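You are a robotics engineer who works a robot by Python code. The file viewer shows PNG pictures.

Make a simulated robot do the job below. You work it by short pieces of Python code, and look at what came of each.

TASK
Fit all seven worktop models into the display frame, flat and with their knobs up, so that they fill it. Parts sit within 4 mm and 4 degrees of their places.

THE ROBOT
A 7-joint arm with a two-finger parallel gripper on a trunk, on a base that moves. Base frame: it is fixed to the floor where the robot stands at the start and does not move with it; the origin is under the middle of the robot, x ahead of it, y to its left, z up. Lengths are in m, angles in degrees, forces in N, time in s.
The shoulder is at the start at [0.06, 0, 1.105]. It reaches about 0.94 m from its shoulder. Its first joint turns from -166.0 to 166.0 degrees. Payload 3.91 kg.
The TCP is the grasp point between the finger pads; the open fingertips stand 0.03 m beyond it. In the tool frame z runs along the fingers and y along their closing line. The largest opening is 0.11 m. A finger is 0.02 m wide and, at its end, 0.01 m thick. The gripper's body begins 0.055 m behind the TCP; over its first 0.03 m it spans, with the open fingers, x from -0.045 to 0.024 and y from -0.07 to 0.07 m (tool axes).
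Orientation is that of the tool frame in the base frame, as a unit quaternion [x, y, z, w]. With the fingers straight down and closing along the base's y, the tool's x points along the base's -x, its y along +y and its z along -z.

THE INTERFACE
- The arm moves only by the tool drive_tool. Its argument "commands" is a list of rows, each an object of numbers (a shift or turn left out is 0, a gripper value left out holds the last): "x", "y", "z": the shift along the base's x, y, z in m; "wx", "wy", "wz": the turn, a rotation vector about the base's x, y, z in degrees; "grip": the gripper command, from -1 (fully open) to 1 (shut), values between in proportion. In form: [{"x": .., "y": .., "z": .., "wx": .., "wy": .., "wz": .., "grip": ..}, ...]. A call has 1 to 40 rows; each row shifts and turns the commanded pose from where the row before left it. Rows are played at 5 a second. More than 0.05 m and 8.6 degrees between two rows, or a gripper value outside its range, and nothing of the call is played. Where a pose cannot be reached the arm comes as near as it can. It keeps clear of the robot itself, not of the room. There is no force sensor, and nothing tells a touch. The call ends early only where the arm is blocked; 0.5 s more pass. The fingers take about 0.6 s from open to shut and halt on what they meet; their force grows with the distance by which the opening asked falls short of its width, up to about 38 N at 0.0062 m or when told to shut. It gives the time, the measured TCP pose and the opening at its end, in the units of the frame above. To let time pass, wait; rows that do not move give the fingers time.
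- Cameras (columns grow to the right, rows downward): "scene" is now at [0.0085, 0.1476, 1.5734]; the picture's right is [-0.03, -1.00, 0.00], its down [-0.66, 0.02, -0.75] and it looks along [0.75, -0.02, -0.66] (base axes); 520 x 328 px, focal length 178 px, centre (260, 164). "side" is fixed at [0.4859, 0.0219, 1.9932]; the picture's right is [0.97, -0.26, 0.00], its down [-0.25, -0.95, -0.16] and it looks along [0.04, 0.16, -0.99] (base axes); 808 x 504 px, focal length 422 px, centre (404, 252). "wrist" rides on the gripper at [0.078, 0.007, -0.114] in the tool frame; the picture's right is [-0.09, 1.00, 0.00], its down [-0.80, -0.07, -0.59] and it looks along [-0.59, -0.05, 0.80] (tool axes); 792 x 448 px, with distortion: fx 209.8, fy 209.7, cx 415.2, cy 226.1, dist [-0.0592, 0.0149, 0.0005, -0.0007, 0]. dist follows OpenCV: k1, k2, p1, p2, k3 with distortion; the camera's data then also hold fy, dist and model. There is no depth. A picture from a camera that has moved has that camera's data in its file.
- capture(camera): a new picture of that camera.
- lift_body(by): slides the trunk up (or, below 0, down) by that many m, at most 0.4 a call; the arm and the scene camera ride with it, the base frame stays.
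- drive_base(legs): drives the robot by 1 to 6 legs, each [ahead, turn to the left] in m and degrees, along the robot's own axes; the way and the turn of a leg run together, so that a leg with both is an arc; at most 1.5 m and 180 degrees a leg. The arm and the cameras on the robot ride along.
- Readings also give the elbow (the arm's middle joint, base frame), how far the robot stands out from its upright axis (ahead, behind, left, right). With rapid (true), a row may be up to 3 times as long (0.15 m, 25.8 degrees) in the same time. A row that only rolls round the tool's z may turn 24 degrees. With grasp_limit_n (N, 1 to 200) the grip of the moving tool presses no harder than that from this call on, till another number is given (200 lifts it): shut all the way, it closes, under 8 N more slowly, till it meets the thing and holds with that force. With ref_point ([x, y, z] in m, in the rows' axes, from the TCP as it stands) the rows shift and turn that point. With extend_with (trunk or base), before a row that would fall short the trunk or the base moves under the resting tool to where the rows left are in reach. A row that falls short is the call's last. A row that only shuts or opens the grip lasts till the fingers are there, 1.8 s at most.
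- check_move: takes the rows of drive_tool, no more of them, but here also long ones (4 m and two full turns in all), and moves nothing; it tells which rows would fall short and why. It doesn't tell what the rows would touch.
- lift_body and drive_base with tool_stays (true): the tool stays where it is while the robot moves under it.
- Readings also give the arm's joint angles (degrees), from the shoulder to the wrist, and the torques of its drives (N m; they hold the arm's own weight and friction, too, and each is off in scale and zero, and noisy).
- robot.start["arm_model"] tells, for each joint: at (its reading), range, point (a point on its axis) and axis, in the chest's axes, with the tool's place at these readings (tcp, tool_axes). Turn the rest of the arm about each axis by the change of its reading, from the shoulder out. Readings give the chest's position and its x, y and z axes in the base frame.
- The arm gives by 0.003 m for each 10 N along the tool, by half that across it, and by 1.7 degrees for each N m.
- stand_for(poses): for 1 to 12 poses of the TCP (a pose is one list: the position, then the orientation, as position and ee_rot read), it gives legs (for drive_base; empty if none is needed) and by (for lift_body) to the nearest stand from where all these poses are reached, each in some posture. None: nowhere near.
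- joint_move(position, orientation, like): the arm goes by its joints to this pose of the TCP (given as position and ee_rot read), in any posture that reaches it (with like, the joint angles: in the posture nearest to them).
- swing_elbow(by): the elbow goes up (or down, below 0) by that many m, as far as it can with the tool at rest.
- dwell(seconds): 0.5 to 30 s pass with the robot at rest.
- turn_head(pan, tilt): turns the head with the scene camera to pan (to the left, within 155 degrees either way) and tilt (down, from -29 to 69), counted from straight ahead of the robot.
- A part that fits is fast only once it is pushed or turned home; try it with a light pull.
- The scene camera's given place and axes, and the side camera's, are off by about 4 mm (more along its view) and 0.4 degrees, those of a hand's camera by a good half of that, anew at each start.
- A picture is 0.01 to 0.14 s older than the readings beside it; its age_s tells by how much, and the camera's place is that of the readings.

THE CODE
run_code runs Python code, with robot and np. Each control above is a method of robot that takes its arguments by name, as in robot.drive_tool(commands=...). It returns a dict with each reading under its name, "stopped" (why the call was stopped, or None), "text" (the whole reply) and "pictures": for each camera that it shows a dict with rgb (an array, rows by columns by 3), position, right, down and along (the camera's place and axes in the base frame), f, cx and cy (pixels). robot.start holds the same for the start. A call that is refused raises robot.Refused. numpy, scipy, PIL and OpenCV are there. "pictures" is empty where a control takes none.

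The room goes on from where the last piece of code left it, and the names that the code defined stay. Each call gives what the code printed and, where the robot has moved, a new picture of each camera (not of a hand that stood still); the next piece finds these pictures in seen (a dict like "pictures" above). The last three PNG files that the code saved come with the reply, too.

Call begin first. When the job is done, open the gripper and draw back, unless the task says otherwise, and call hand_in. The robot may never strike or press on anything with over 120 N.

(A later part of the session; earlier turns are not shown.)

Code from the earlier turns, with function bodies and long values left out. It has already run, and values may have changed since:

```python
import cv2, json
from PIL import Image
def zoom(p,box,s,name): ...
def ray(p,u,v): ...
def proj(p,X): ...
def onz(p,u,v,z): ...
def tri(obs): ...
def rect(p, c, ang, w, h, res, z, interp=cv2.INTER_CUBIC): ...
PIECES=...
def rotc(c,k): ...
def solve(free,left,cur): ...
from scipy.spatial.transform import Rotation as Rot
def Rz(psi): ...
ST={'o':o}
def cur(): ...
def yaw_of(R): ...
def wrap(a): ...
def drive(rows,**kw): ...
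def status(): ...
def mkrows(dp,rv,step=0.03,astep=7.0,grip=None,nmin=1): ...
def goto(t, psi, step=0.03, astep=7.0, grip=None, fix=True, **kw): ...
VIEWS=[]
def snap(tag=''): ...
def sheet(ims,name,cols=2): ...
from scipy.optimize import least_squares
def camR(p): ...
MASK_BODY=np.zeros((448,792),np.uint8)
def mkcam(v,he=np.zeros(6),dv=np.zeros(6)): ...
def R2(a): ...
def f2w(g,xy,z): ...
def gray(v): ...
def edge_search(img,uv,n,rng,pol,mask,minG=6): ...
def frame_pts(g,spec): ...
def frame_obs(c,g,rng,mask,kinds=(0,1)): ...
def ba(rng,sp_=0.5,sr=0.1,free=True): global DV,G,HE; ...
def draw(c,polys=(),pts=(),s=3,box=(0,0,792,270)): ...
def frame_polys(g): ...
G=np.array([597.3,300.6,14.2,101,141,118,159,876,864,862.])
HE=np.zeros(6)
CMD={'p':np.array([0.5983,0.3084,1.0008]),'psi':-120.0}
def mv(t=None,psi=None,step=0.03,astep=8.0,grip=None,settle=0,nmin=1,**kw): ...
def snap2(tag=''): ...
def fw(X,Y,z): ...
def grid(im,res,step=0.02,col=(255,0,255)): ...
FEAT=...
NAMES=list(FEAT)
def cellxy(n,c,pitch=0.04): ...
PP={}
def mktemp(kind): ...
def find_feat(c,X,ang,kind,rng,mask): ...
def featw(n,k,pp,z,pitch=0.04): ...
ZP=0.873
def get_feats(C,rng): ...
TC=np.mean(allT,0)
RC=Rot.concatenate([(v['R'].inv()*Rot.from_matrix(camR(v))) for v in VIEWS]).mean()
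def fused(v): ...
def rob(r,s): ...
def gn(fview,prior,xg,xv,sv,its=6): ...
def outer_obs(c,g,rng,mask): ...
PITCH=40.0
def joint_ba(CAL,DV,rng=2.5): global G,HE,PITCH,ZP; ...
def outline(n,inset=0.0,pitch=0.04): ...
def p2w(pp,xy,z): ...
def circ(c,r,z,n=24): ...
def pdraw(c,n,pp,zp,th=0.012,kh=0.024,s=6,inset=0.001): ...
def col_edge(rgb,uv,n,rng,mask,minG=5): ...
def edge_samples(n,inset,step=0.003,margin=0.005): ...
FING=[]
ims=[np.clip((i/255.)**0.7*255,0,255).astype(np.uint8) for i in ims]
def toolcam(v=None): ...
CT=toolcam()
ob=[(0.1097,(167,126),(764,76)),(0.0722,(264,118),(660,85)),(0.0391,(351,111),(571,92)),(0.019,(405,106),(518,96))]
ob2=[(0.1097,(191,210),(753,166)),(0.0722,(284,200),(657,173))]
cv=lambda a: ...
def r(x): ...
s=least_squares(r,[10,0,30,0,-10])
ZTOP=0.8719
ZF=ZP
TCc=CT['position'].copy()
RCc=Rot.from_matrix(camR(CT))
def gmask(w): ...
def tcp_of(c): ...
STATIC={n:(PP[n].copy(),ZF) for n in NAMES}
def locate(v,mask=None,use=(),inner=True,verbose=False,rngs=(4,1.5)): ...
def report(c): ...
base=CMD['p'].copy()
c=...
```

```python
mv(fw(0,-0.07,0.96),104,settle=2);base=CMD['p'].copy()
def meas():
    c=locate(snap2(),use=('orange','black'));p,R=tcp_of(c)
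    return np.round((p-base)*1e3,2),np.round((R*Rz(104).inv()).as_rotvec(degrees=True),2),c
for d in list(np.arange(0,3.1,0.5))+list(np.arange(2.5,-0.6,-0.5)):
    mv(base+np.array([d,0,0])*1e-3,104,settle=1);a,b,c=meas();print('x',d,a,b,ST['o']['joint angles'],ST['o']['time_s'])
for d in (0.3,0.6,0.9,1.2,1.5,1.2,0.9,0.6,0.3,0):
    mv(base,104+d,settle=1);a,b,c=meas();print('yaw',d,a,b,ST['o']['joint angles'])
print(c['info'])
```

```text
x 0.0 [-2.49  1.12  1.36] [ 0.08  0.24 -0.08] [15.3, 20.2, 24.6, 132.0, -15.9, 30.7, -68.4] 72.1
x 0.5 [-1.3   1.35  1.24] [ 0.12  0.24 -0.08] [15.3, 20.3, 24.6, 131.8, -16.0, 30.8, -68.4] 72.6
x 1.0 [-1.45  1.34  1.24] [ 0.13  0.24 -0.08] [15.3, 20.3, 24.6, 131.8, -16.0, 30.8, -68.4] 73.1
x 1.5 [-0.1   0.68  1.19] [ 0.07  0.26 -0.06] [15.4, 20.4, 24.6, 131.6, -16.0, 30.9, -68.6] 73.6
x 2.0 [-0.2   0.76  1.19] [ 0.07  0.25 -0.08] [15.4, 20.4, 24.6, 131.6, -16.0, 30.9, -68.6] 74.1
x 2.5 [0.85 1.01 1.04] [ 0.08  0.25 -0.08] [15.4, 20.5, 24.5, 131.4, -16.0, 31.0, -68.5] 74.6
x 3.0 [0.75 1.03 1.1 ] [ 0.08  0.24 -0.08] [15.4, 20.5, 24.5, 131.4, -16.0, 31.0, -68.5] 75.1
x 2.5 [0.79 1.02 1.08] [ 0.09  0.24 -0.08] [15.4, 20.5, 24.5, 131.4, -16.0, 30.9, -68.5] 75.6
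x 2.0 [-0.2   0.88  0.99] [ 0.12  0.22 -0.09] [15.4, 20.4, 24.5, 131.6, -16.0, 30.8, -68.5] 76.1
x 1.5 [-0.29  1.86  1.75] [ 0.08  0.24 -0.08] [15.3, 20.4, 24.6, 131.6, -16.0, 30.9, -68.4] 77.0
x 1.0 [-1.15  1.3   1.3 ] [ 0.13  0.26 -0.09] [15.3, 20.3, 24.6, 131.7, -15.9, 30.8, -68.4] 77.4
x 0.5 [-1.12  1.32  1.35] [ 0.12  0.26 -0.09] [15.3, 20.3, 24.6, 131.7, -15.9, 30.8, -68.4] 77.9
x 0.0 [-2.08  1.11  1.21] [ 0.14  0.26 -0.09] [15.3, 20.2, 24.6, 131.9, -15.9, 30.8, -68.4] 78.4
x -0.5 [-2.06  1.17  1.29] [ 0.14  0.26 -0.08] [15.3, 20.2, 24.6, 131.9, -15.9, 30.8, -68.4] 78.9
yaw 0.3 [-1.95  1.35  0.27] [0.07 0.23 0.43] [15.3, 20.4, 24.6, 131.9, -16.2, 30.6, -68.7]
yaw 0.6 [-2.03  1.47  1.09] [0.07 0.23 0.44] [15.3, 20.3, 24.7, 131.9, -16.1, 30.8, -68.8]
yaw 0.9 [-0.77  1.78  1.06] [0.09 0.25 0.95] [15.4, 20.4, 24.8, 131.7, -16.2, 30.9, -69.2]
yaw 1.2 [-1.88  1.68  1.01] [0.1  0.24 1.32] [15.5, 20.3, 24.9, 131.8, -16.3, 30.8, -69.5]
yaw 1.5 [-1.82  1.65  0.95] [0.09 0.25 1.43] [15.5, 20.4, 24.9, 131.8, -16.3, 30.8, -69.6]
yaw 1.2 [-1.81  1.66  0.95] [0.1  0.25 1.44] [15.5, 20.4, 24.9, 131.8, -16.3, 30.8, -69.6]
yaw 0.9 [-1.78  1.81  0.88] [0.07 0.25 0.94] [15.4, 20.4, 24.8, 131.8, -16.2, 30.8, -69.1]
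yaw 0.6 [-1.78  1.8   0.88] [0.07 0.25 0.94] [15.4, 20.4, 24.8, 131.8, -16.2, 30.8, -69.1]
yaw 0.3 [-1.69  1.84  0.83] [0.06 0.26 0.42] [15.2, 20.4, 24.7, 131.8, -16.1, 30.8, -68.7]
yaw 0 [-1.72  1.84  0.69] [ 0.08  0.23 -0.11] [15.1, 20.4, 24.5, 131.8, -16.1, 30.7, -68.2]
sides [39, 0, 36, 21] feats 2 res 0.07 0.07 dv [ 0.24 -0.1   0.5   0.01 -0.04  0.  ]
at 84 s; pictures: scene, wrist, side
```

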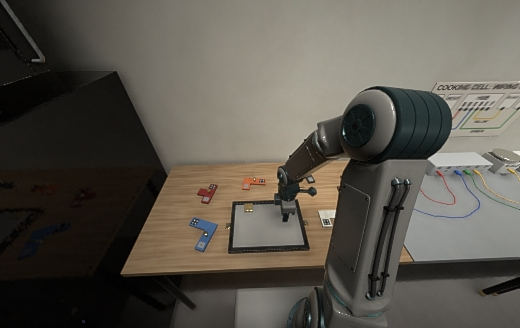

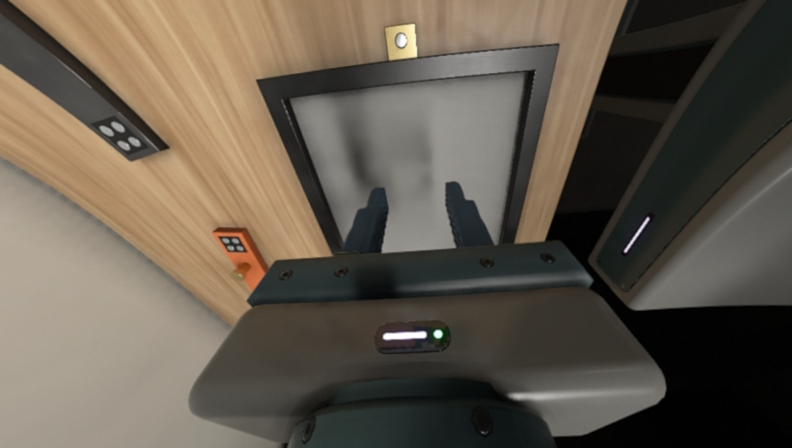

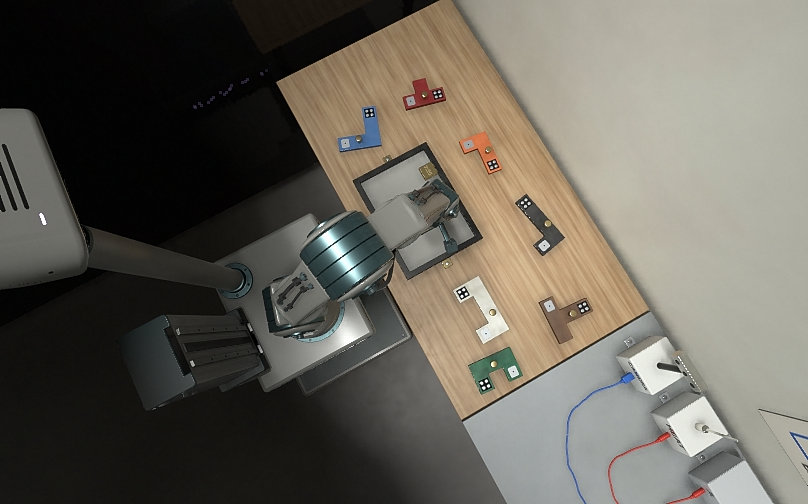

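```python
MZ=ZF-ZTOP;THK=0.011;INSET=0.00043
def Rzz(a): return Rot.from_euler('z',a,degrees=True)
def cam_in(c,t,R):
    Ri=R.inv();d=dict(c);d.update(position=Ri.apply(c['position']-t),right=Ri.apply(c['right']),down=Ri.apply(c['down']),along=Ri.apply(c['along']));return d
def hull_mask(c,P,m):
    D=(P-c['position']);ok=D@c['along']>0.25*np.linalg.norm(D,axis=1)
    if ok.sum()>=3: cv2.fillConvexPoly(m,cv2.convexHull(np.clip(proj(c,P[ok]),-3000,3000).round().astype(np.int32)),1)
def knob_mask(cl,m): hull_mask(cl,np.vstack([circ((0,0),0.009,0,12),circ((0,0),0.0115,0.013,12),circ((0,0),0.0115,0.024,12)]),m)
def piece_mask(c,n,t,R,m,grow=0.002):
    cl=cam_in(c,t,R)
    for cell in PIECES[n]:
        x=cellxy(n,cell);h=0.02+grow
        hull_mask(cl,np.array([[x[0]+a,x[1]+b,z] for a in(-h,h) for b in(-h,h) for z in(0.001,-THK)]),m)
    knob_mask(cl,m)
def fit_piece(c,n,t,R,mask,sig=(5,5,0.3,0.1,0.1,3),rngs=(3,1.5),edges=True,frng=0.005):
    # x: shift (mm) and turn (deg) in the piece's own axes
    sig=np.array(sig,float);x=np.zeros(6)
    pose=lambda x:(t+R.apply(x[:3]*1e-3),R*Rot.from_rotvec(x[3:],degrees=True))
    for it,rng in enumerate((0,)+tuple(rngs) if edges else (0,0)):
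        cl=cam_in(c,*pose(x));m=mask.copy();knob_mask(cl,m);Fs=[]
        for k in (0,1):
            Y=np.array([*cellxy(n,FEAT[n][k],PITCH*1e-3),MZ]);mm=m.copy()
            r=find_feat(cl,Y,0,k,frng if it==0 else 0.002,mm)
            if r is not None:Fs.append((Y,r[0],k))
        X=np.zeros((0,3));uv=nn=np.zeros((0,2));I=np.zeros(0,int)
        if rng:
            P,N,I=edge_samples(n,INSET,0.002);X=np.c_[P,np.zeros(len(P))];D=X-cl['position'];N3=np.c_[N,np.zeros(len(P))]
            uv=proj(cl,X);tt=proj(cl,X+0.001*np.c_[-N[:,1],N[:,0],np.zeros(len(P))])-uv;tt/=np.linalg.norm(tt,axis=1,keepdims=True);nn=np.stack([-tt[:,1],tt[:,0]],1)
            sl=(D[:,:2]*N).sum(1)/-D[:,2];d,ok,b=col_edge(c['rgb'],uv,nn,rng,m);ok&=((sl>0.02)|(sl<-0.3))&(D@cl['along']>0.3*np.linalg.norm(D,axis=1))
            X=X[ok];uv=(uv+d[:,None]*nn)[ok];nn=nn[ok];I=I[ok]
        def f(x,raw=False):
            cl=cam_in(c,*pose(x));r1=((proj(cl,X)-uv)*nn).sum(1) if len(X) else np.zeros(0)
            r2=np.concatenate([proj(cl,Y)-u for Y,u,k in Fs]) if Fs else np.zeros(0)
            if raw:return r1,r2
            return np.r_[rob(r1,0.2)/0.7,r2/0.1,x/sig]
        s=least_squares(f,x,method='lm');x=s.x
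    r1,r2=f(x,True);t2,R2_=pose(x)
    return t2,R2_,dict(x=x,uv=uv,F=Fs,sd=np.sqrt(np.diag(np.linalg.inv(s.jac.T@s.jac))),
      info='%s feats %s edges %d res %.2f %s x %s'%(n,[k for _,_,k in Fs],len(r1),np.median(abs(r1)) if len(r1) else -1,np.round(r2,2),np.round(x,2)))
def ppose(n):
    pp,z=STATIC[n];return np.array([pp[0]*1e-3,pp[1]*1e-3,z-MZ]),Rzz(pp[2])
def ppolys(n,t,R,col=(0,255,0),bottom=False):
    O=outline(n,INSET,PITCH*1e-3);out=[(R.apply(np.c_[O,np.zeros(len(O))])+t,col)]
    if bottom: out.append((R.apply(np.c_[O,np.full(len(O),-THK)])+t,(0,255,255)))
    return out
def yawz(R): M=R.as_matrix();return np.degrees(np.arctan2(M[1,0]-M[0,1],M[0,0]+M[1,1]))
def look_piece(n,tag=''):
    v=snap2(tag);c=mkcam(fused(v),HE);t,R=ppose(n)
    t,R,inf=fit_piece(c,n,t,R,gmask(v['opening']),sig=(5,5,0.7,0.1,0.1,3));p,Rt=tcp_of(c)
    print(inf['info']);print(' knob-tcp (mm)',np.round((t-p)*1e3,2),'piece yaw %.2f tool yaw %.2f'%(yawz(R),yaw_of(Rt)),'tool tilt',np.round(np.degrees(Rt.as_matrix()[:2,2]),2))
    return c,t,R,p,Rt,inf
mv(CMD['p']+[0,0,0.04]);
n='white';t,R=ppose(n)
mv([t[0],t[1],1.0],14.2);mv([t[0],t[1],0.945],settle=2);status()
c,t,R,p,Rt,inf=look_piece(n)
Image.fromarray(draw(c,ppolys(n,t,R),[(inf['uv'],(255,0,0))],4,(230,30,630,270))).save('a.png')
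```

```text
t 88.6 p [ 0.7127 -0.0153  0.9456] yaw 14.48 tilt [-0.04  0.34] open 0.0436 q [32.1, 30.2, 3.0, 114.6, -2.0, 35.4, -28.8] chestz 1.104
white feats [0, 1] edges 134 res 0.06 [-0.02  0.02  0.02  0.01] x [ 0.11 -1.01  0.39  0.    0.    0.04]
 knob-tcp (mm) [  2.13  -1.73 -72.94] piece yaw 14.22 tool yaw 14.55 tool tilt [-0.11  0.38]
at 89 s; pictures: scene, wrist, side, a.png
```

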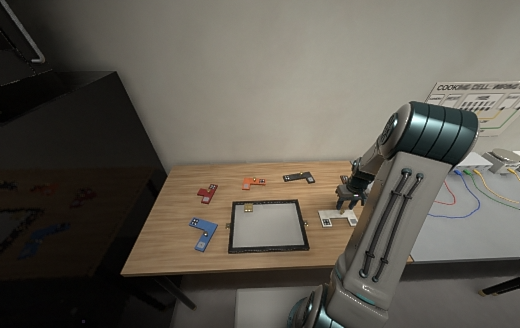

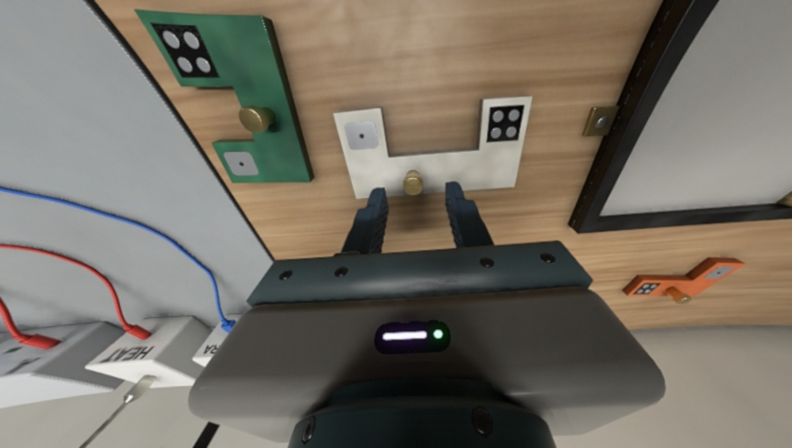

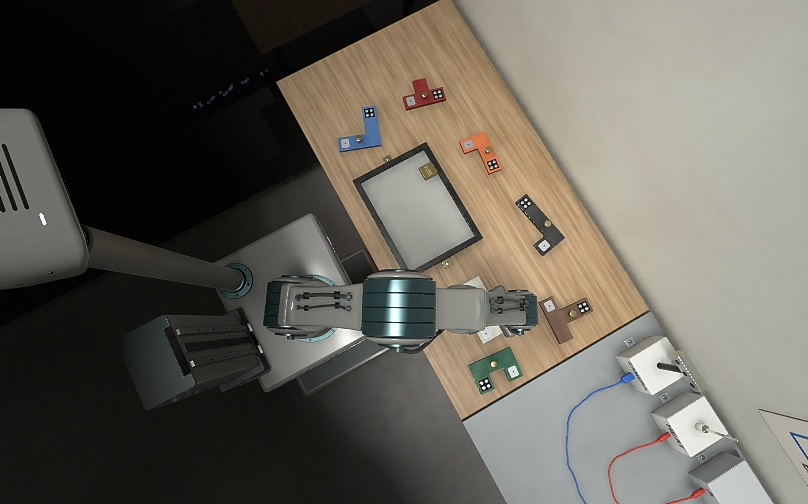

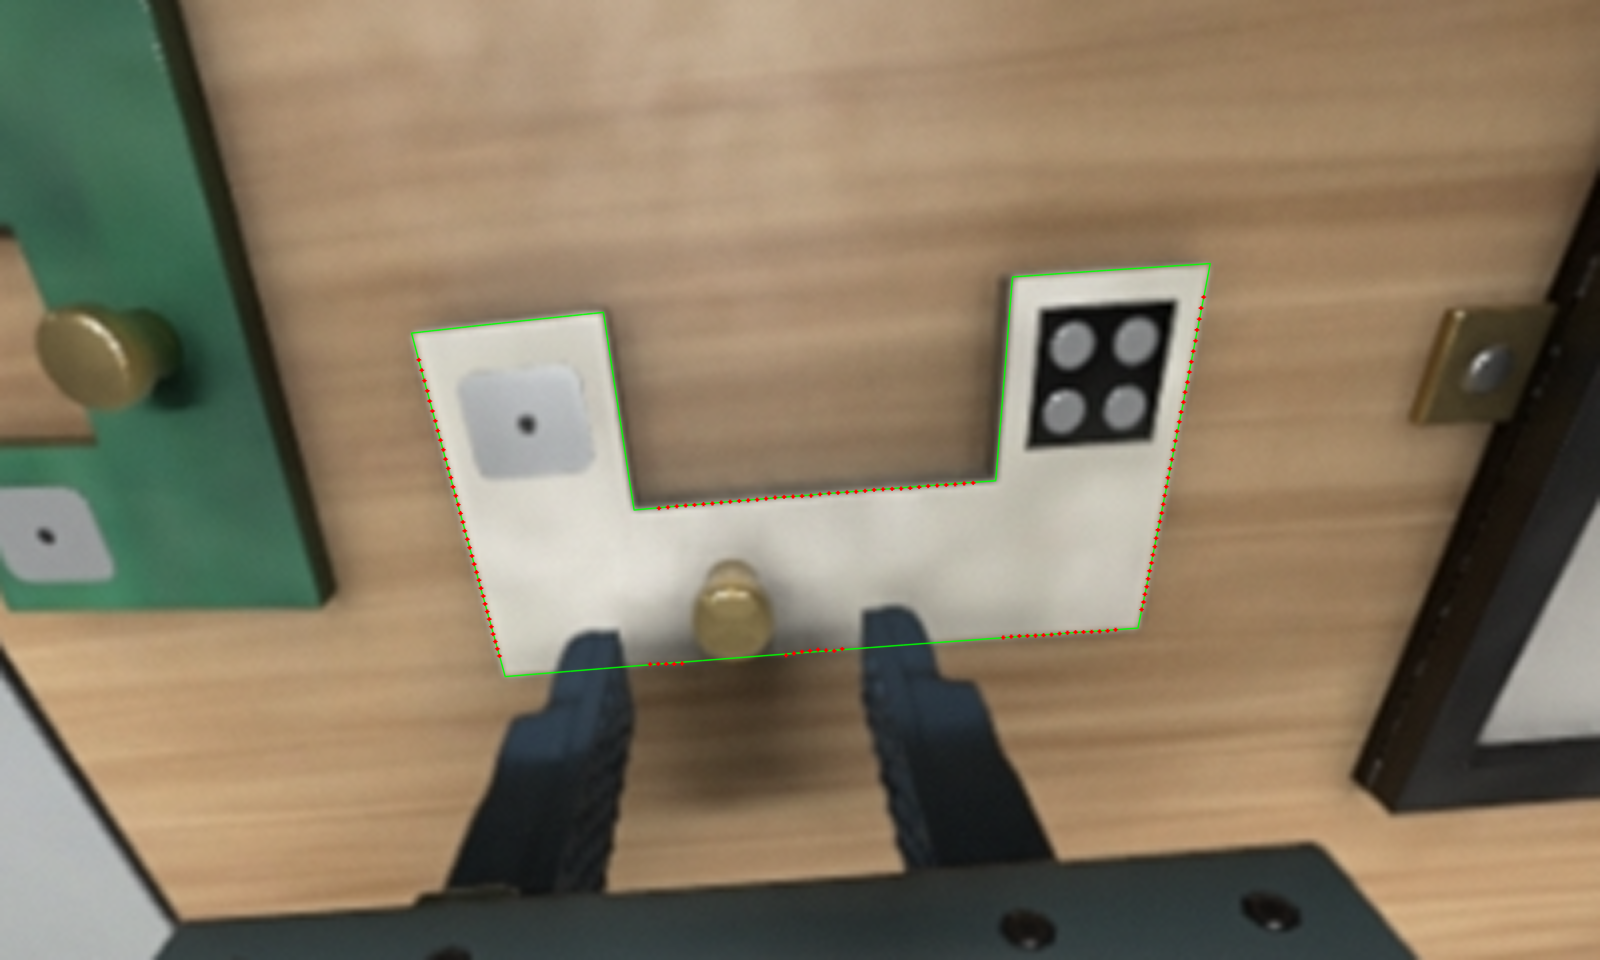

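```python
def tilt(wx,wy): drive([{'wx':float(wx),'wy':float(wy)},{'x':0.0}])
tilt(-0.25*np.cos(np.radians(14)),-0.25*np.sin(np.radians(14)))
def g_of(w): return float(1-2*w/0.11)
def centre_on(n,dz,tol=0.55,tries=4,grip=None):
    for i in range(tries):
        c,t,R,p,Rt,inf=look_piece(n)
        d=t+[0,0,dz]-p
        dc=R2(13.74).T@d[:2]*1e3
        if np.abs(dc).max()<tol and abs(d[2])<0.0008:break
        st=R2(13.74)@np.round(dc)*1e-3
        mv(CMD['p']+[st[0],st[1],np.round(d[2],3)],step=0.008,settle=2,grip=grip)
    return c,t,R,p,Rt,inf
c,t,R,p,Rt,inf=centre_on(n,0.058,grip=g_of(0.036))
c,t,R,p,Rt,inf=centre_on(n,0.033)
status()
Image.fromarray(draw(c,ppolys(n,t,R),[(inf['uv'],(255,0,0))],4,(230,30,630,270))).save('a.png')
```

```text
white feats [0, 1] edges 135 res 0.05 [-0.04  0.    0.03 -0.  ] x [ 0.32 -1.08  0.39 -0.    0.01  0.08]
 knob-tcp (mm) [  2.38  -2.29 -74.4 ] piece yaw 14.26 tool yaw 14.10 tool tilt [ 0.07 -0.13]
white feats [0, 1] edges 144 res 0.10 [0.   0.01 0.08 0.02] x [ 0.42 -0.71  0.54  0.01  0.01  0.01]
 knob-tcp (mm) [ -0.87  -0.03 -58.37] piece yaw 14.19 tool yaw 14.32 tool tilt [ 0.09 -0.06]
white feats [0, 1] edges 145 res 0.08 [-0.02 -0.01  0.09  0.  ] x [ 0.04 -0.7   0.32 -0.01  0.03  0.03]
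 knob-tcp (mm) [  0.     0.1  -58.13] piece yaw 14.21 tool yaw 14.32 tool tilt [ 0.   -0.12]
white feats [0, 1] edges 145 res 0.09 [-0.02 -0.01  0.09  0.  ] x [ 0.04 -0.71  0.32 -0.    0.03  0.03]
 knob-tcp (mm) [  0.     0.1  -58.13] piece yaw 14.21 tool yaw 14.32 tool tilt [ 0.   -0.12]
white feats [0, 1] edges 142 res 0.08 [ 0.   -0.01  0.08 -0.  ] x [ 0.94 -0.08  0.31  0.01  0.01 -0.01]
 knob-tcp (mm) [  0.5    0.42 -33.  ] piece yaw 14.17 tool yaw 14.33 tool tilt [ 0.02 -0.08]
white feats [0, 1] edges 143 res 0.09 [-0.01 -0.01  0.09 -0.  ] x [ 1.21 -1.01  0.14 -0.    0.02 -0.01]
 knob-tcp (mm) [ -0.53   0.15 -32.88] piece yaw 14.17 tool yaw 14.31 tool tilt [ 0.04 -0.13]
t 92.9 p [ 0.716  -0.0168  0.9051] yaw 14.25 tilt [ 0.01 -0.11] open 0.0357 q [31.4, 35.2, 2.2, 114.6, -2.7, 30.1, -27.9] chestz 1.104
at 93 s; pictures: scene, wrist, side, a.png
```

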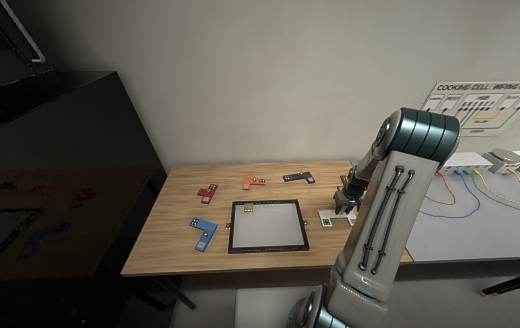

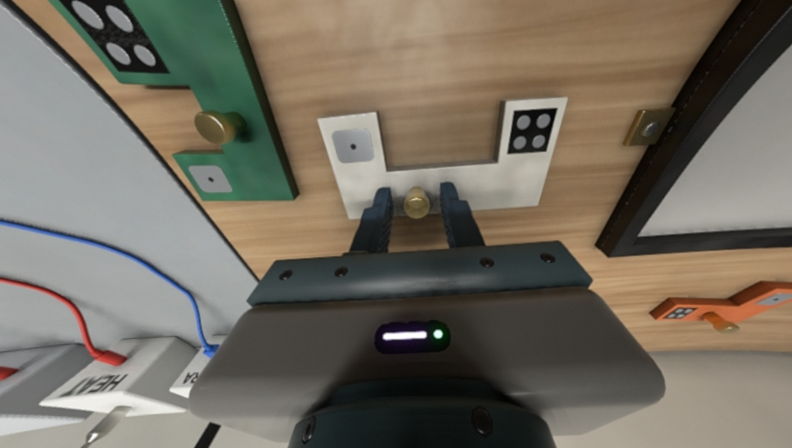

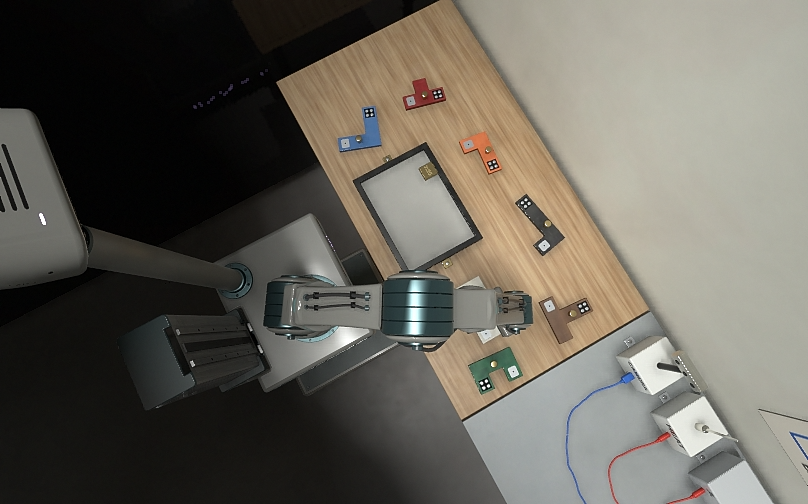

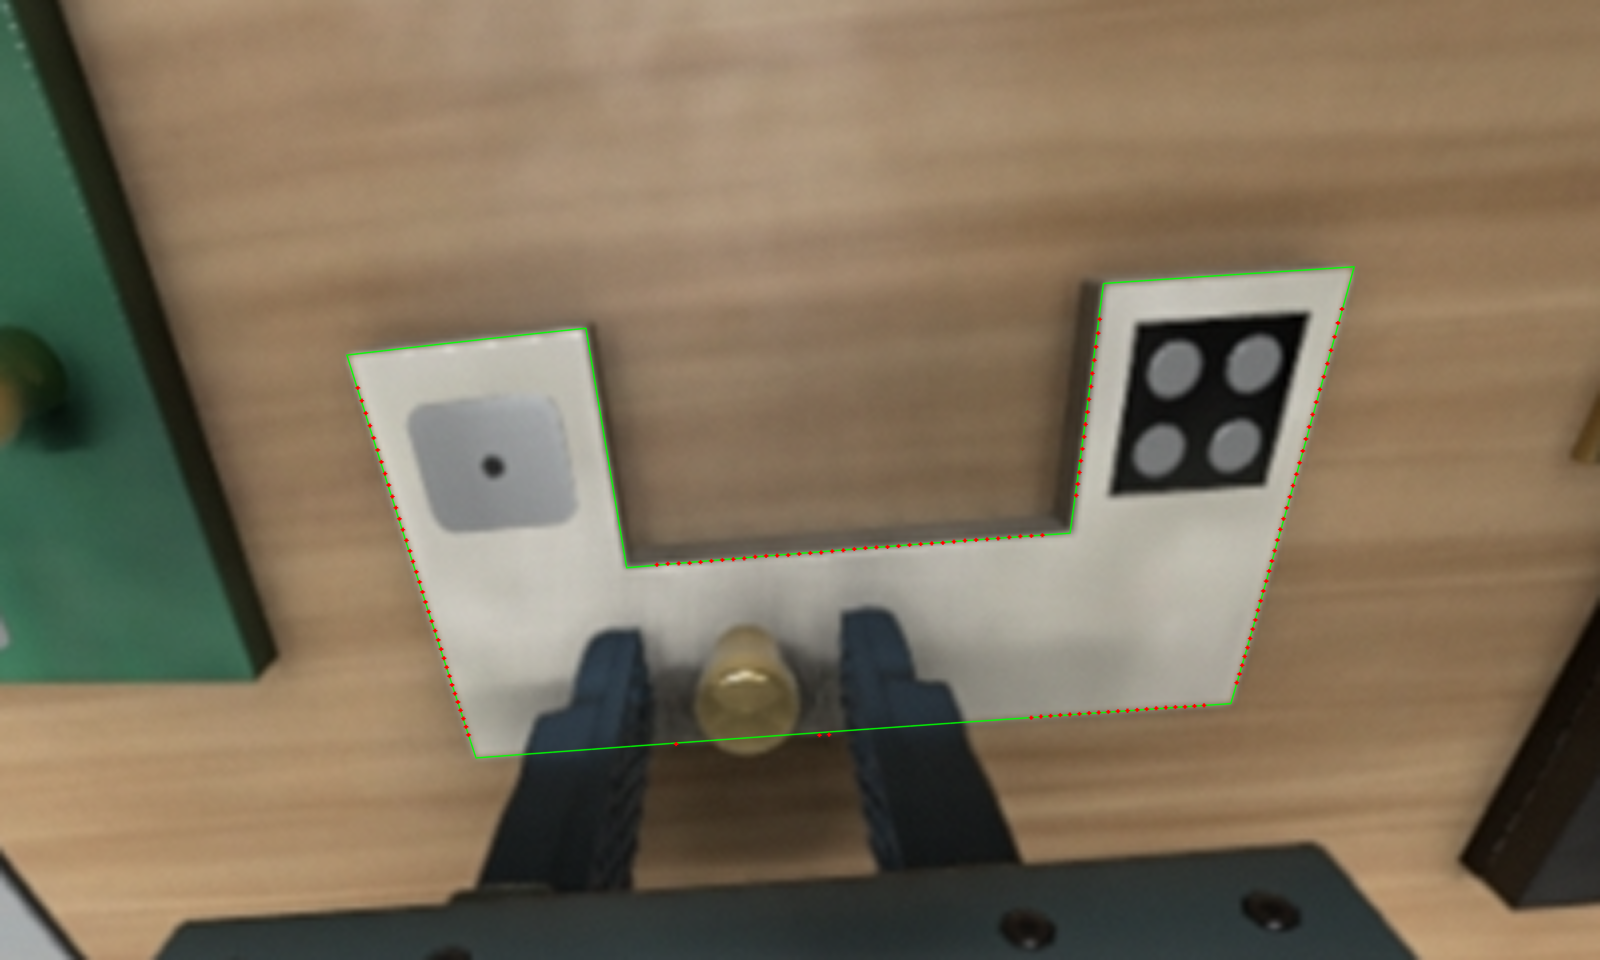

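```python
HELD={}
def inhand(v,n,sig=(2,2,1,1,1,2),edges=True,verbose=True):
    c=toolcam(v);t,R,inf=fit_piece(c,n,HELD['t'],HELD['R'],gmask(v['opening']),sig=sig,edges=edges,frng=0.004)
    up=R.apply([0,0,1])
    if verbose:print(inf['info'],'| in hand',np.round(t*1e3,2),'tilt',np.round(np.degrees(up[:2]),2),'sd',np.round(inf['sd'],2))
    return t,R,inf
def grasp(n,t,R,p,Rt):
    HELD.update(n=n,t=Rt.inv().apply(t-p),R=Rt.inv()*R);print('before',np.round(HELD['t']*1e3,2),np.round(np.degrees(HELD['R'].apply([0,0,1])[:2]),2))
    drive([{'grip':g_of(0.026)},{'grip':g_of(0.020)},{'grip':g_of(0.014)},{'grip':1.0},{'grip':1.0},{'grip':1.0}]);v=snap2('closed');print('opening',v['opening'])
    HELD['t'],HELD['R'],inf=inhand(v,n,sig=(2,2,0.5,0.3,0.3,3))
    mv(CMD['p']+[0,0,0.02],step=0.005,settle=2);v=snap2('lifted');print('opening',v['opening'])
    HELD['t'],HELD['R'],inf=inhand(v,n)
    del STATIC[n]
    return v,inf
v,inf=grasp(n,t,R,p,Rt);status()
Image.fromarray(draw(toolcam(v),ppolys(n,HELD['t'],HELD['R']),[(inf['uv'],(255,0,0))],4,(230,30,630,270))).save('a.png')
```

```text
before [ 0.48  0.35 32.88] [-0.03 -0.13]
opening 0.0171
white feats [0, 1] edges 151 res 0.07 [-0.    0.    0.09 -0.  ] x [-0.13 -0.38  0.13  0.02  0.06 -0.02] | in hand [ 0.61 -0.03 32.75] tilt [-0.09 -0.15] sd [0.05 0.07 0.14 0.15 0.16 0.05]
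opening 0.0001
white feats [] edges 16 res 0.07 [] x [-0.78 -1.51 -0.26 -0.22  0.04  0.51] | in hand [ 1.39 -1.54 33.01] tilt [-0.12  0.06] sd [1.07 0.75 0.96 0.97 0.97 0.92]
t 97.2 p [ 0.7152 -0.0173  0.9237] yaw 14.25 tilt [ 0.03 -0.23] open 0.0001 q [31.5, 32.8, 2.3, 114.4, -2.5, 32.7, -28.0] chestz 1.104
at 97 s; pictures: scene, wrist, side, a.png
```

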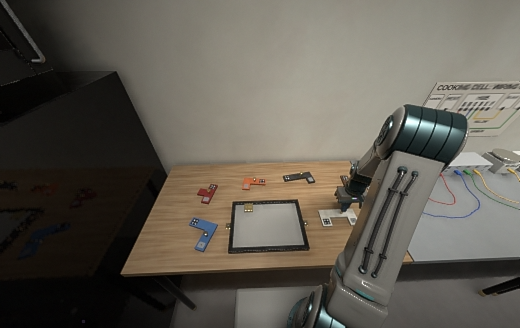

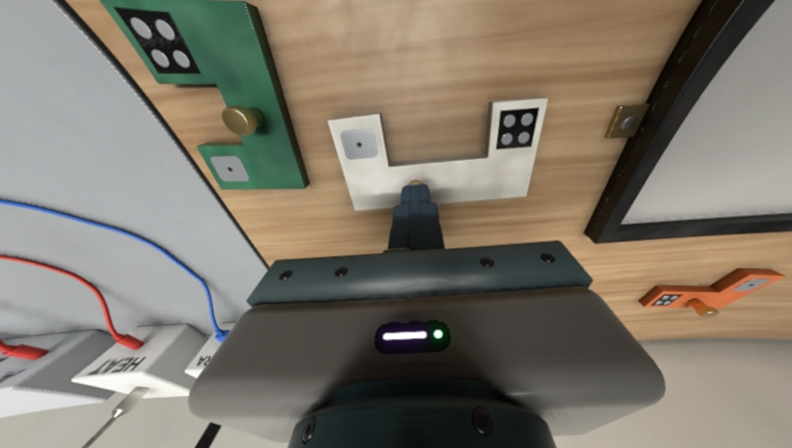

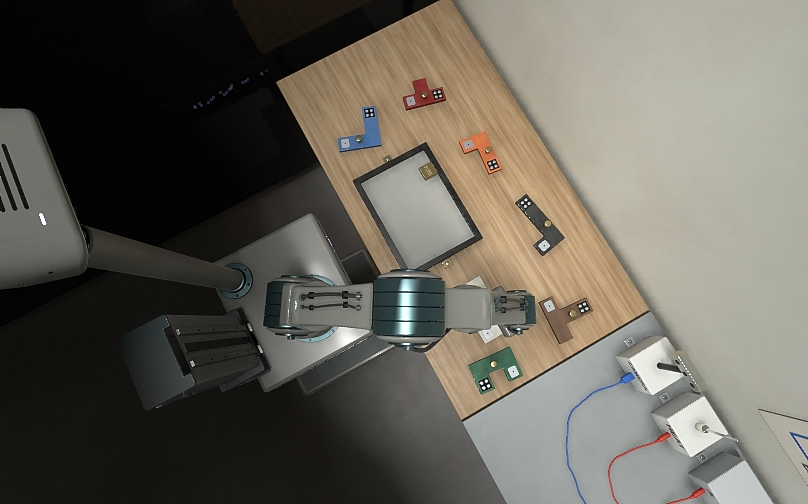

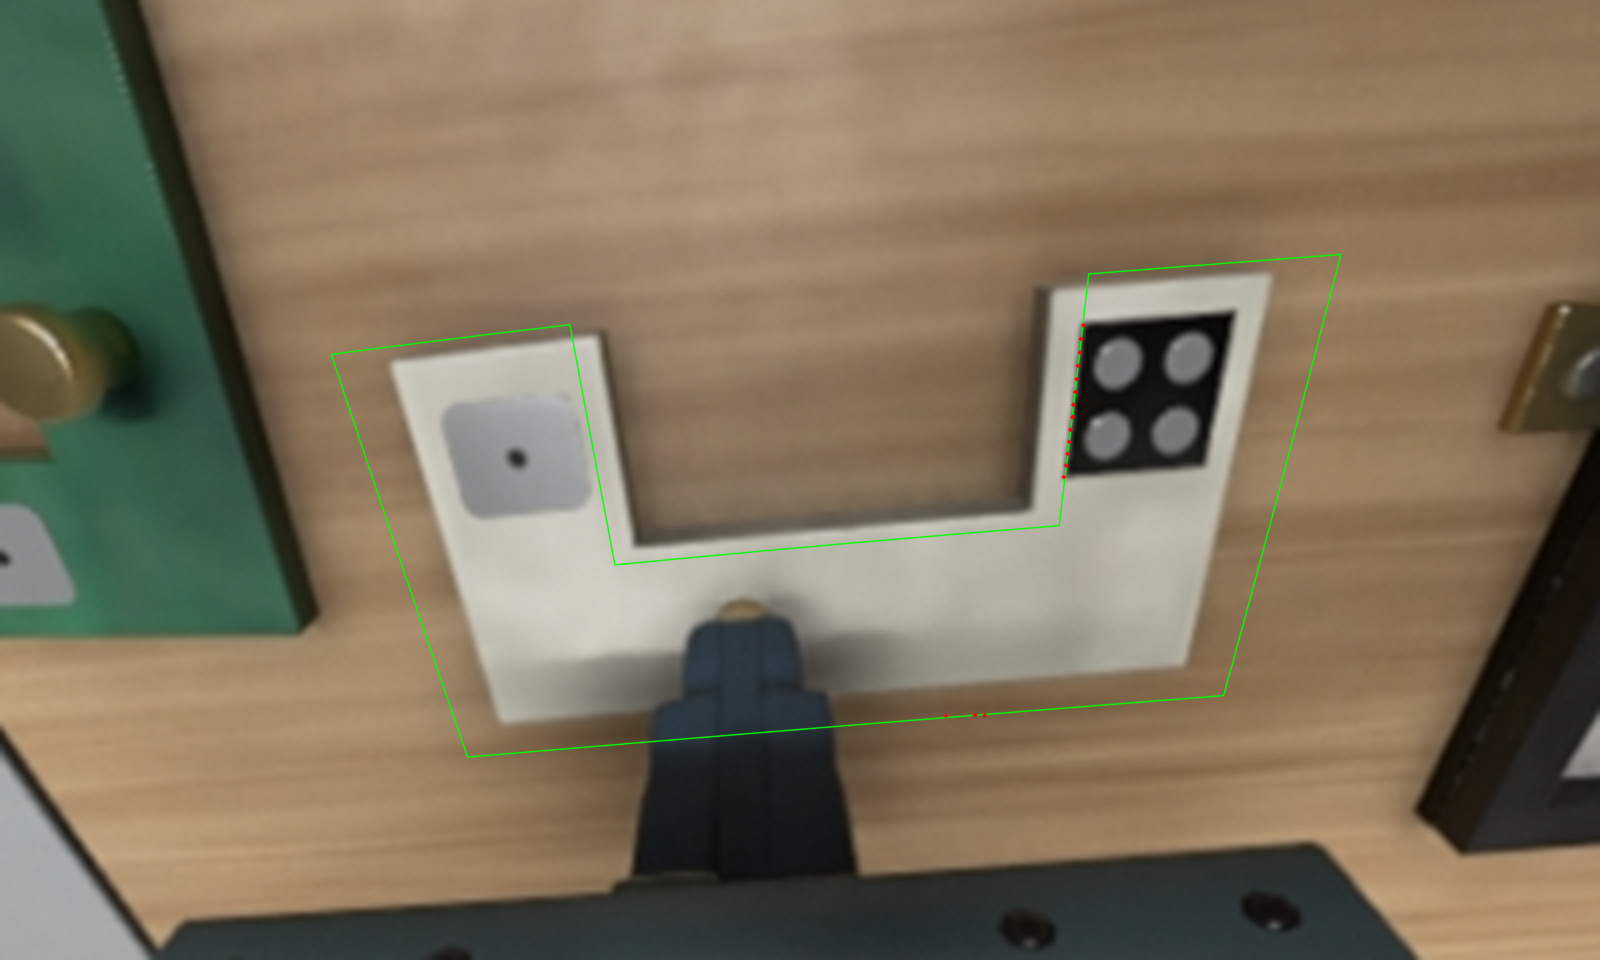

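```python
STATIC['white']=(PP['white'].copy(),ZF)
c,t,R,p,Rt,inf=look_piece('white');print(t,yawz(R))
print(ST['o']['text'])
vc=[v for v in VIEWS if v['tag']=='closed'][-1]
zoom(vc,(370,165,470,260),12,'a.png')
zoom(VIEWS[-1],(200,85,300,160),12,'b.png')
```

```text
white feats [0, 1] edges 163 res 0.10 [-0.   -0.01  0.08 -0.  ] x [ 3.54 -1.82 -0.62  0.    0.03  0.69]
 knob-tcp (mm) [  2.95   0.28 -53.02] piece yaw 14.87 tool yaw 14.26 tool tilt [ 0.02 -0.13]
[ 0.71785333 -0.01659421  0.87128497] 14.86509899721624
time_s: 97.2
position: [0.7152, -0.0173, 0.9237]
ee_rot: [-0.124, 0.992, -0.002, 0.0]
opening: 0.0001
joint angles: [31.5, 32.8, 2.3, 114.4, -2.5, 32.7, -28.0]
joint torques: [-0.4, -19.14, -0.25, -3.44, -0.02, -0.02, 0.09]
elbow: [0.4991, 0.038, 1.4043]
joints allow a turn about the tool's z of: [260.0, -200.0]
trunk travel left (down, up): [-0.55, 0.06]
robot x, y, heading: [0.2121, 0.0957, 13.5]
stands out: [0.518, 0.258, 0.258, 0.284]
chest position: [0.2144, 0.0942, 1.104]
chest axes: [[0.9714, 0.2375, -0.0001], [-0.2375, 0.9714, 0.0], [0.0001, 0.0, 1.0]]
head pan, tilt: [-1.7, 41.4]
at 97 s; pictures: a.png, b.png
```

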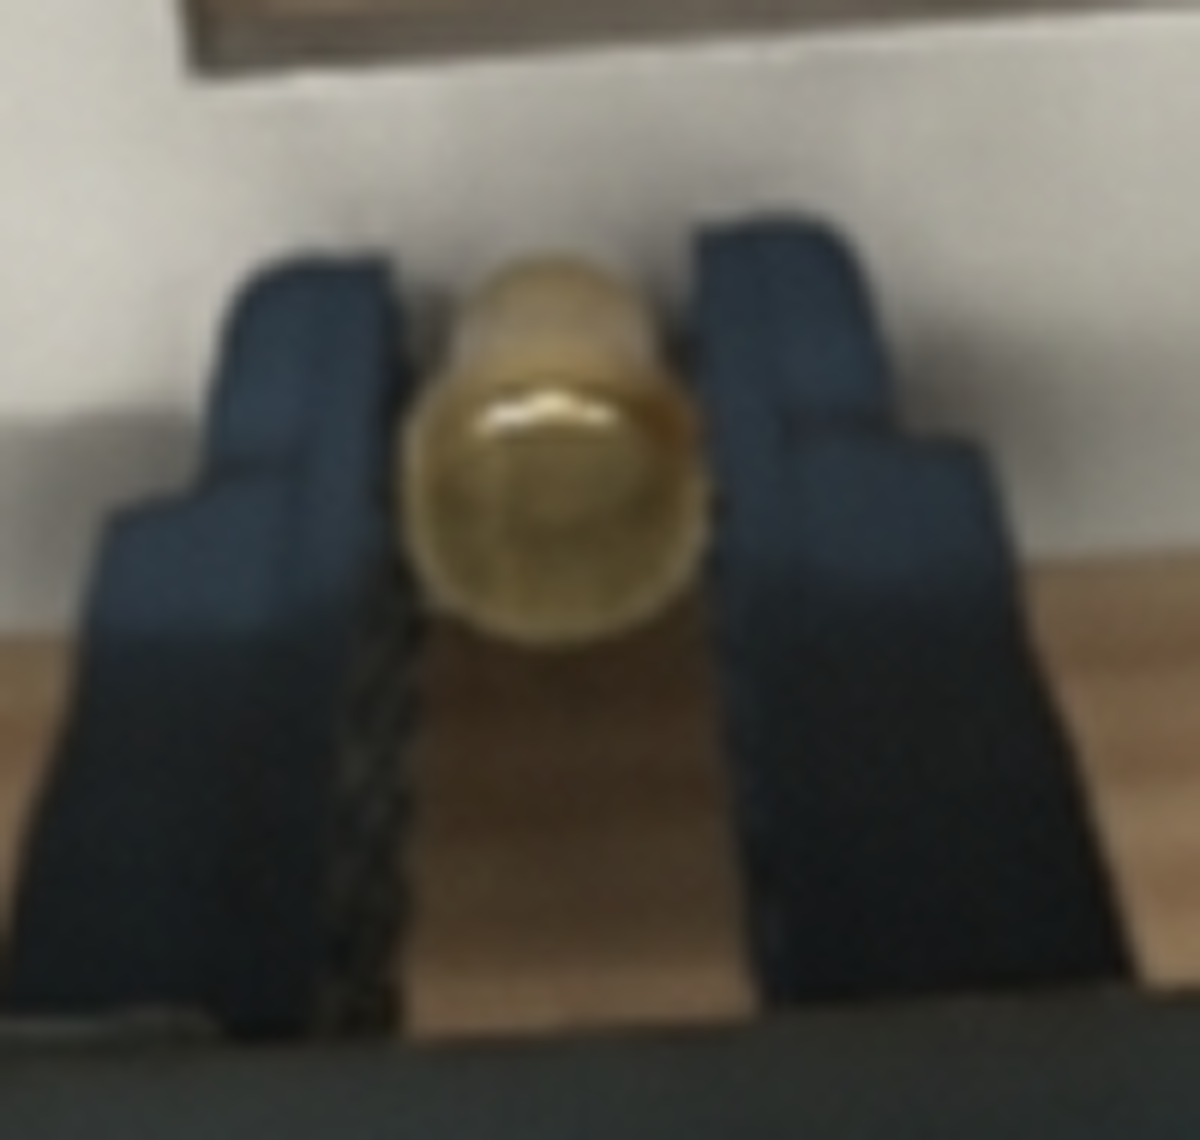

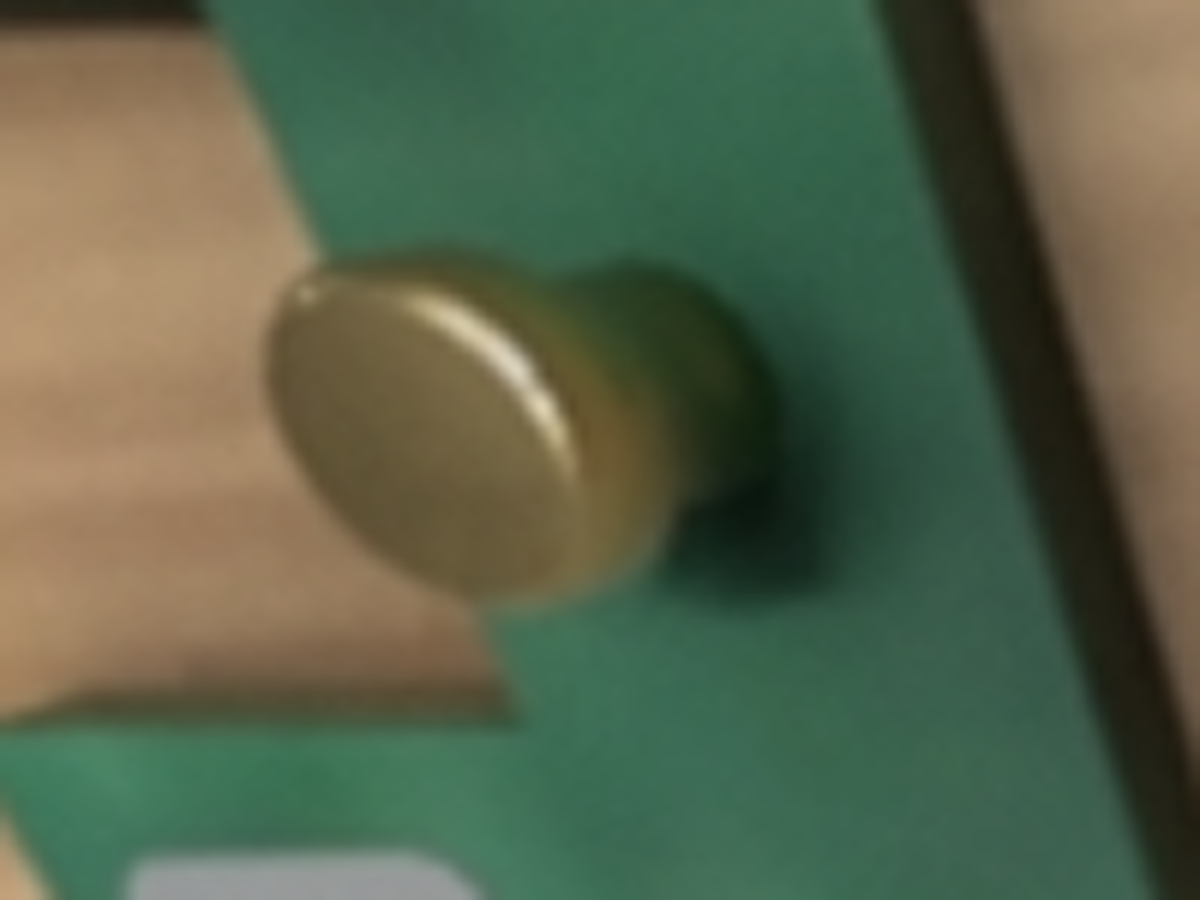

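```python
STATIC['white']=(np.array([t[0]*1e3,t[1]*1e3,yawz(R)]),ZF)
mv(CMD['p']+[0,0,0.008]);drive([{'grip':g_of(0.036)}]*3)
c,t,R,p,Rt,inf=centre_on(n,0.058,tries=2)
c,t,R,p,Rt,inf=centre_on(n,0.031,tol=0.7)
HELD.update(n=n,t=Rt.inv().apply(t-p),R=Rt.inv()*R);print('before',np.round(HELD['t']*1e3,2),ST['o']['joint torques'])
drive([{'grip':1.0}]);
for i in range(3):
    v=snap2('closed');print('opening',v['opening'],ST['o']['joint torques'],ST['o']['time_s']);HELD['t'],HELD['R'],inf=inhand(v,n);drive([{'x':0.0}]*3)
for i in range(3):
    mv(CMD['p']+[0,0,0.002],settle=1);v=snap2('lift');print('opening',v['opening'],ST['o']['joint torques'],v['tcp']);HELD['t'],HELD['R'],inf=inhand(v,n,sig=(2,2,2,3,3,2))
    if v['opening']<0.01:break
Image.fromarray(draw(toolcam(v),ppolys(n,HELD['t'],HELD['R']),[(inf['uv'],(255,0,0))],4,(230,30,630,270))).save('a.png')
```

```text
white feats [0, 1] edges 145 res 0.08 [-0.01  0.01  0.05  0.02] x [-0.26 -0.17 -0.08 -0.02  0.01  0.01]
 knob-tcp (mm) [  2.81   0.26 -60.83] piece yaw 14.87 tool yaw 14.22 tool tilt [ 0.09 -0.22]
white feats [0, 1] edges 144 res 0.08 [-0.03 -0.01  0.07  0.  ] x [-0.43  0.09 -0.03 -0.02  0.02  0.09]
 knob-tcp (mm) [  0.9   -0.1  -57.75] piece yaw 14.96 tool yaw 14.30 tool tilt [ 0.13 -0.21]
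white feats [0, 1] edges 146 res 0.08 [-0.02 -0.01  0.08  0.  ] x [ 0.37 -0.93  0.26 -0.    0.02  0.13]
 knob-tcp (mm) [ -0.53  -0.21 -58.45] piece yaw 14.99 tool yaw 14.35 tool tilt [ 0.1  -0.16]
white feats [0, 1] edges 143 res 0.08 [-0.   -0.    0.11 -0.01] x [-0.54 -0.1   0.47  0.02  0.01  0.02]
 knob-tcp (mm) [ -0.53  -0.24 -31.68] piece yaw 14.88 tool yaw 14.27 tool tilt [ 0.1  -0.16]
before [ 0.6  -0.   31.68] [-0.07, -20.63, -0.17, -3.57, 0.01, -0.04, 0.07]
opening 0.0169 [-0.11, -20.12, -0.23, -3.51, -0.05, 0.06, 0.09] 102.2
white feats [0, 1] edges 150 res 0.08 [-0.01  0.01  0.08 -0.01] x [-0.06  0.01  0.02  0.07  0.05  0.02] | in hand [ 0.66  0.   31.67] tilt [-0.12 -0.27] sd [0.05 0.07 0.16 0.17 0.18 0.06]
opening 0.0169 [-0.37, -19.91, -0.32, -3.62, -0.12, -0.15, 0.12] 102.9
white feats [0, 1] edges 150 res 0.08 [-0.01  0.01  0.08 -0.02] x [-0.    0.01  0.01  0.07 -0.02  0.03] | in hand [ 0.66  0.01 31.65] tilt [-0.1  -0.33] sd [0.05 0.07 0.16 0.17 0.19 0.06]
opening 0.0169 [-0.39, -20.12, -0.4, -3.4, -0.08, -0.09, 0.13] 103.6
white feats [0, 1] edges 150 res 0.08 [-0.01  0.01  0.08 -0.01] x [-0.01  0.01  0.02  0.01  0.    0.02] | in hand [ 0.67  0.03 31.64] tilt [-0.1  -0.35] sd [0.05 0.07 0.16 0.17 0.19 0.06]
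opening 0.0169 [0.27, -21.89, 0.02, -4.05, 0.06, 0.15, 0.08] [ 0.7199 -0.0171  0.905 ]
white feats [0, 1] edges 150 res 0.08 [-0.01  0.01  0.08 -0.02] x [ 0.   -0.    0.01  0.02 -0.03  0.03] | in hand [ 0.67  0.02 31.63] tilt [-0.07 -0.36] sd [0.05 0.07 0.17 0.17 0.19 0.06]
opening 0.0169 [0.1, -20.92, -0.16, -4.1, -0.01, 0.15, 0.05] [ 0.7177 -0.0168  0.9053]
white feats [0, 1] edges 150 res 0.09 [-0.02  0.01  0.08 -0.02] x [ 0.01 -0.01  0.    0.01 -0.02  0.01] | in hand [ 0.66  0.01 31.63] tilt [-0.06 -0.38] sd [0.05 0.07 0.17 0.17 0.19 0.06]
opening 0.0169 [-0.03, -21.04, 0.06, -4.12, 0.04, 0.14, 0.1] [ 0.7173 -0.0164  0.9074]
white feats [0, 1] edges 150 res 0.09 [-0.01  0.01  0.08 -0.02] x [-0.   -0.   -0.01  0.01 -0.02 -0.  ] | in hand [ 0.66  0.01 31.63] tilt [-0.03 -0.39] sd [0.05 0.07 0.17 0.17 0.19 0.06]
at 106 s; pictures: scene, wrist, side, a.png
```

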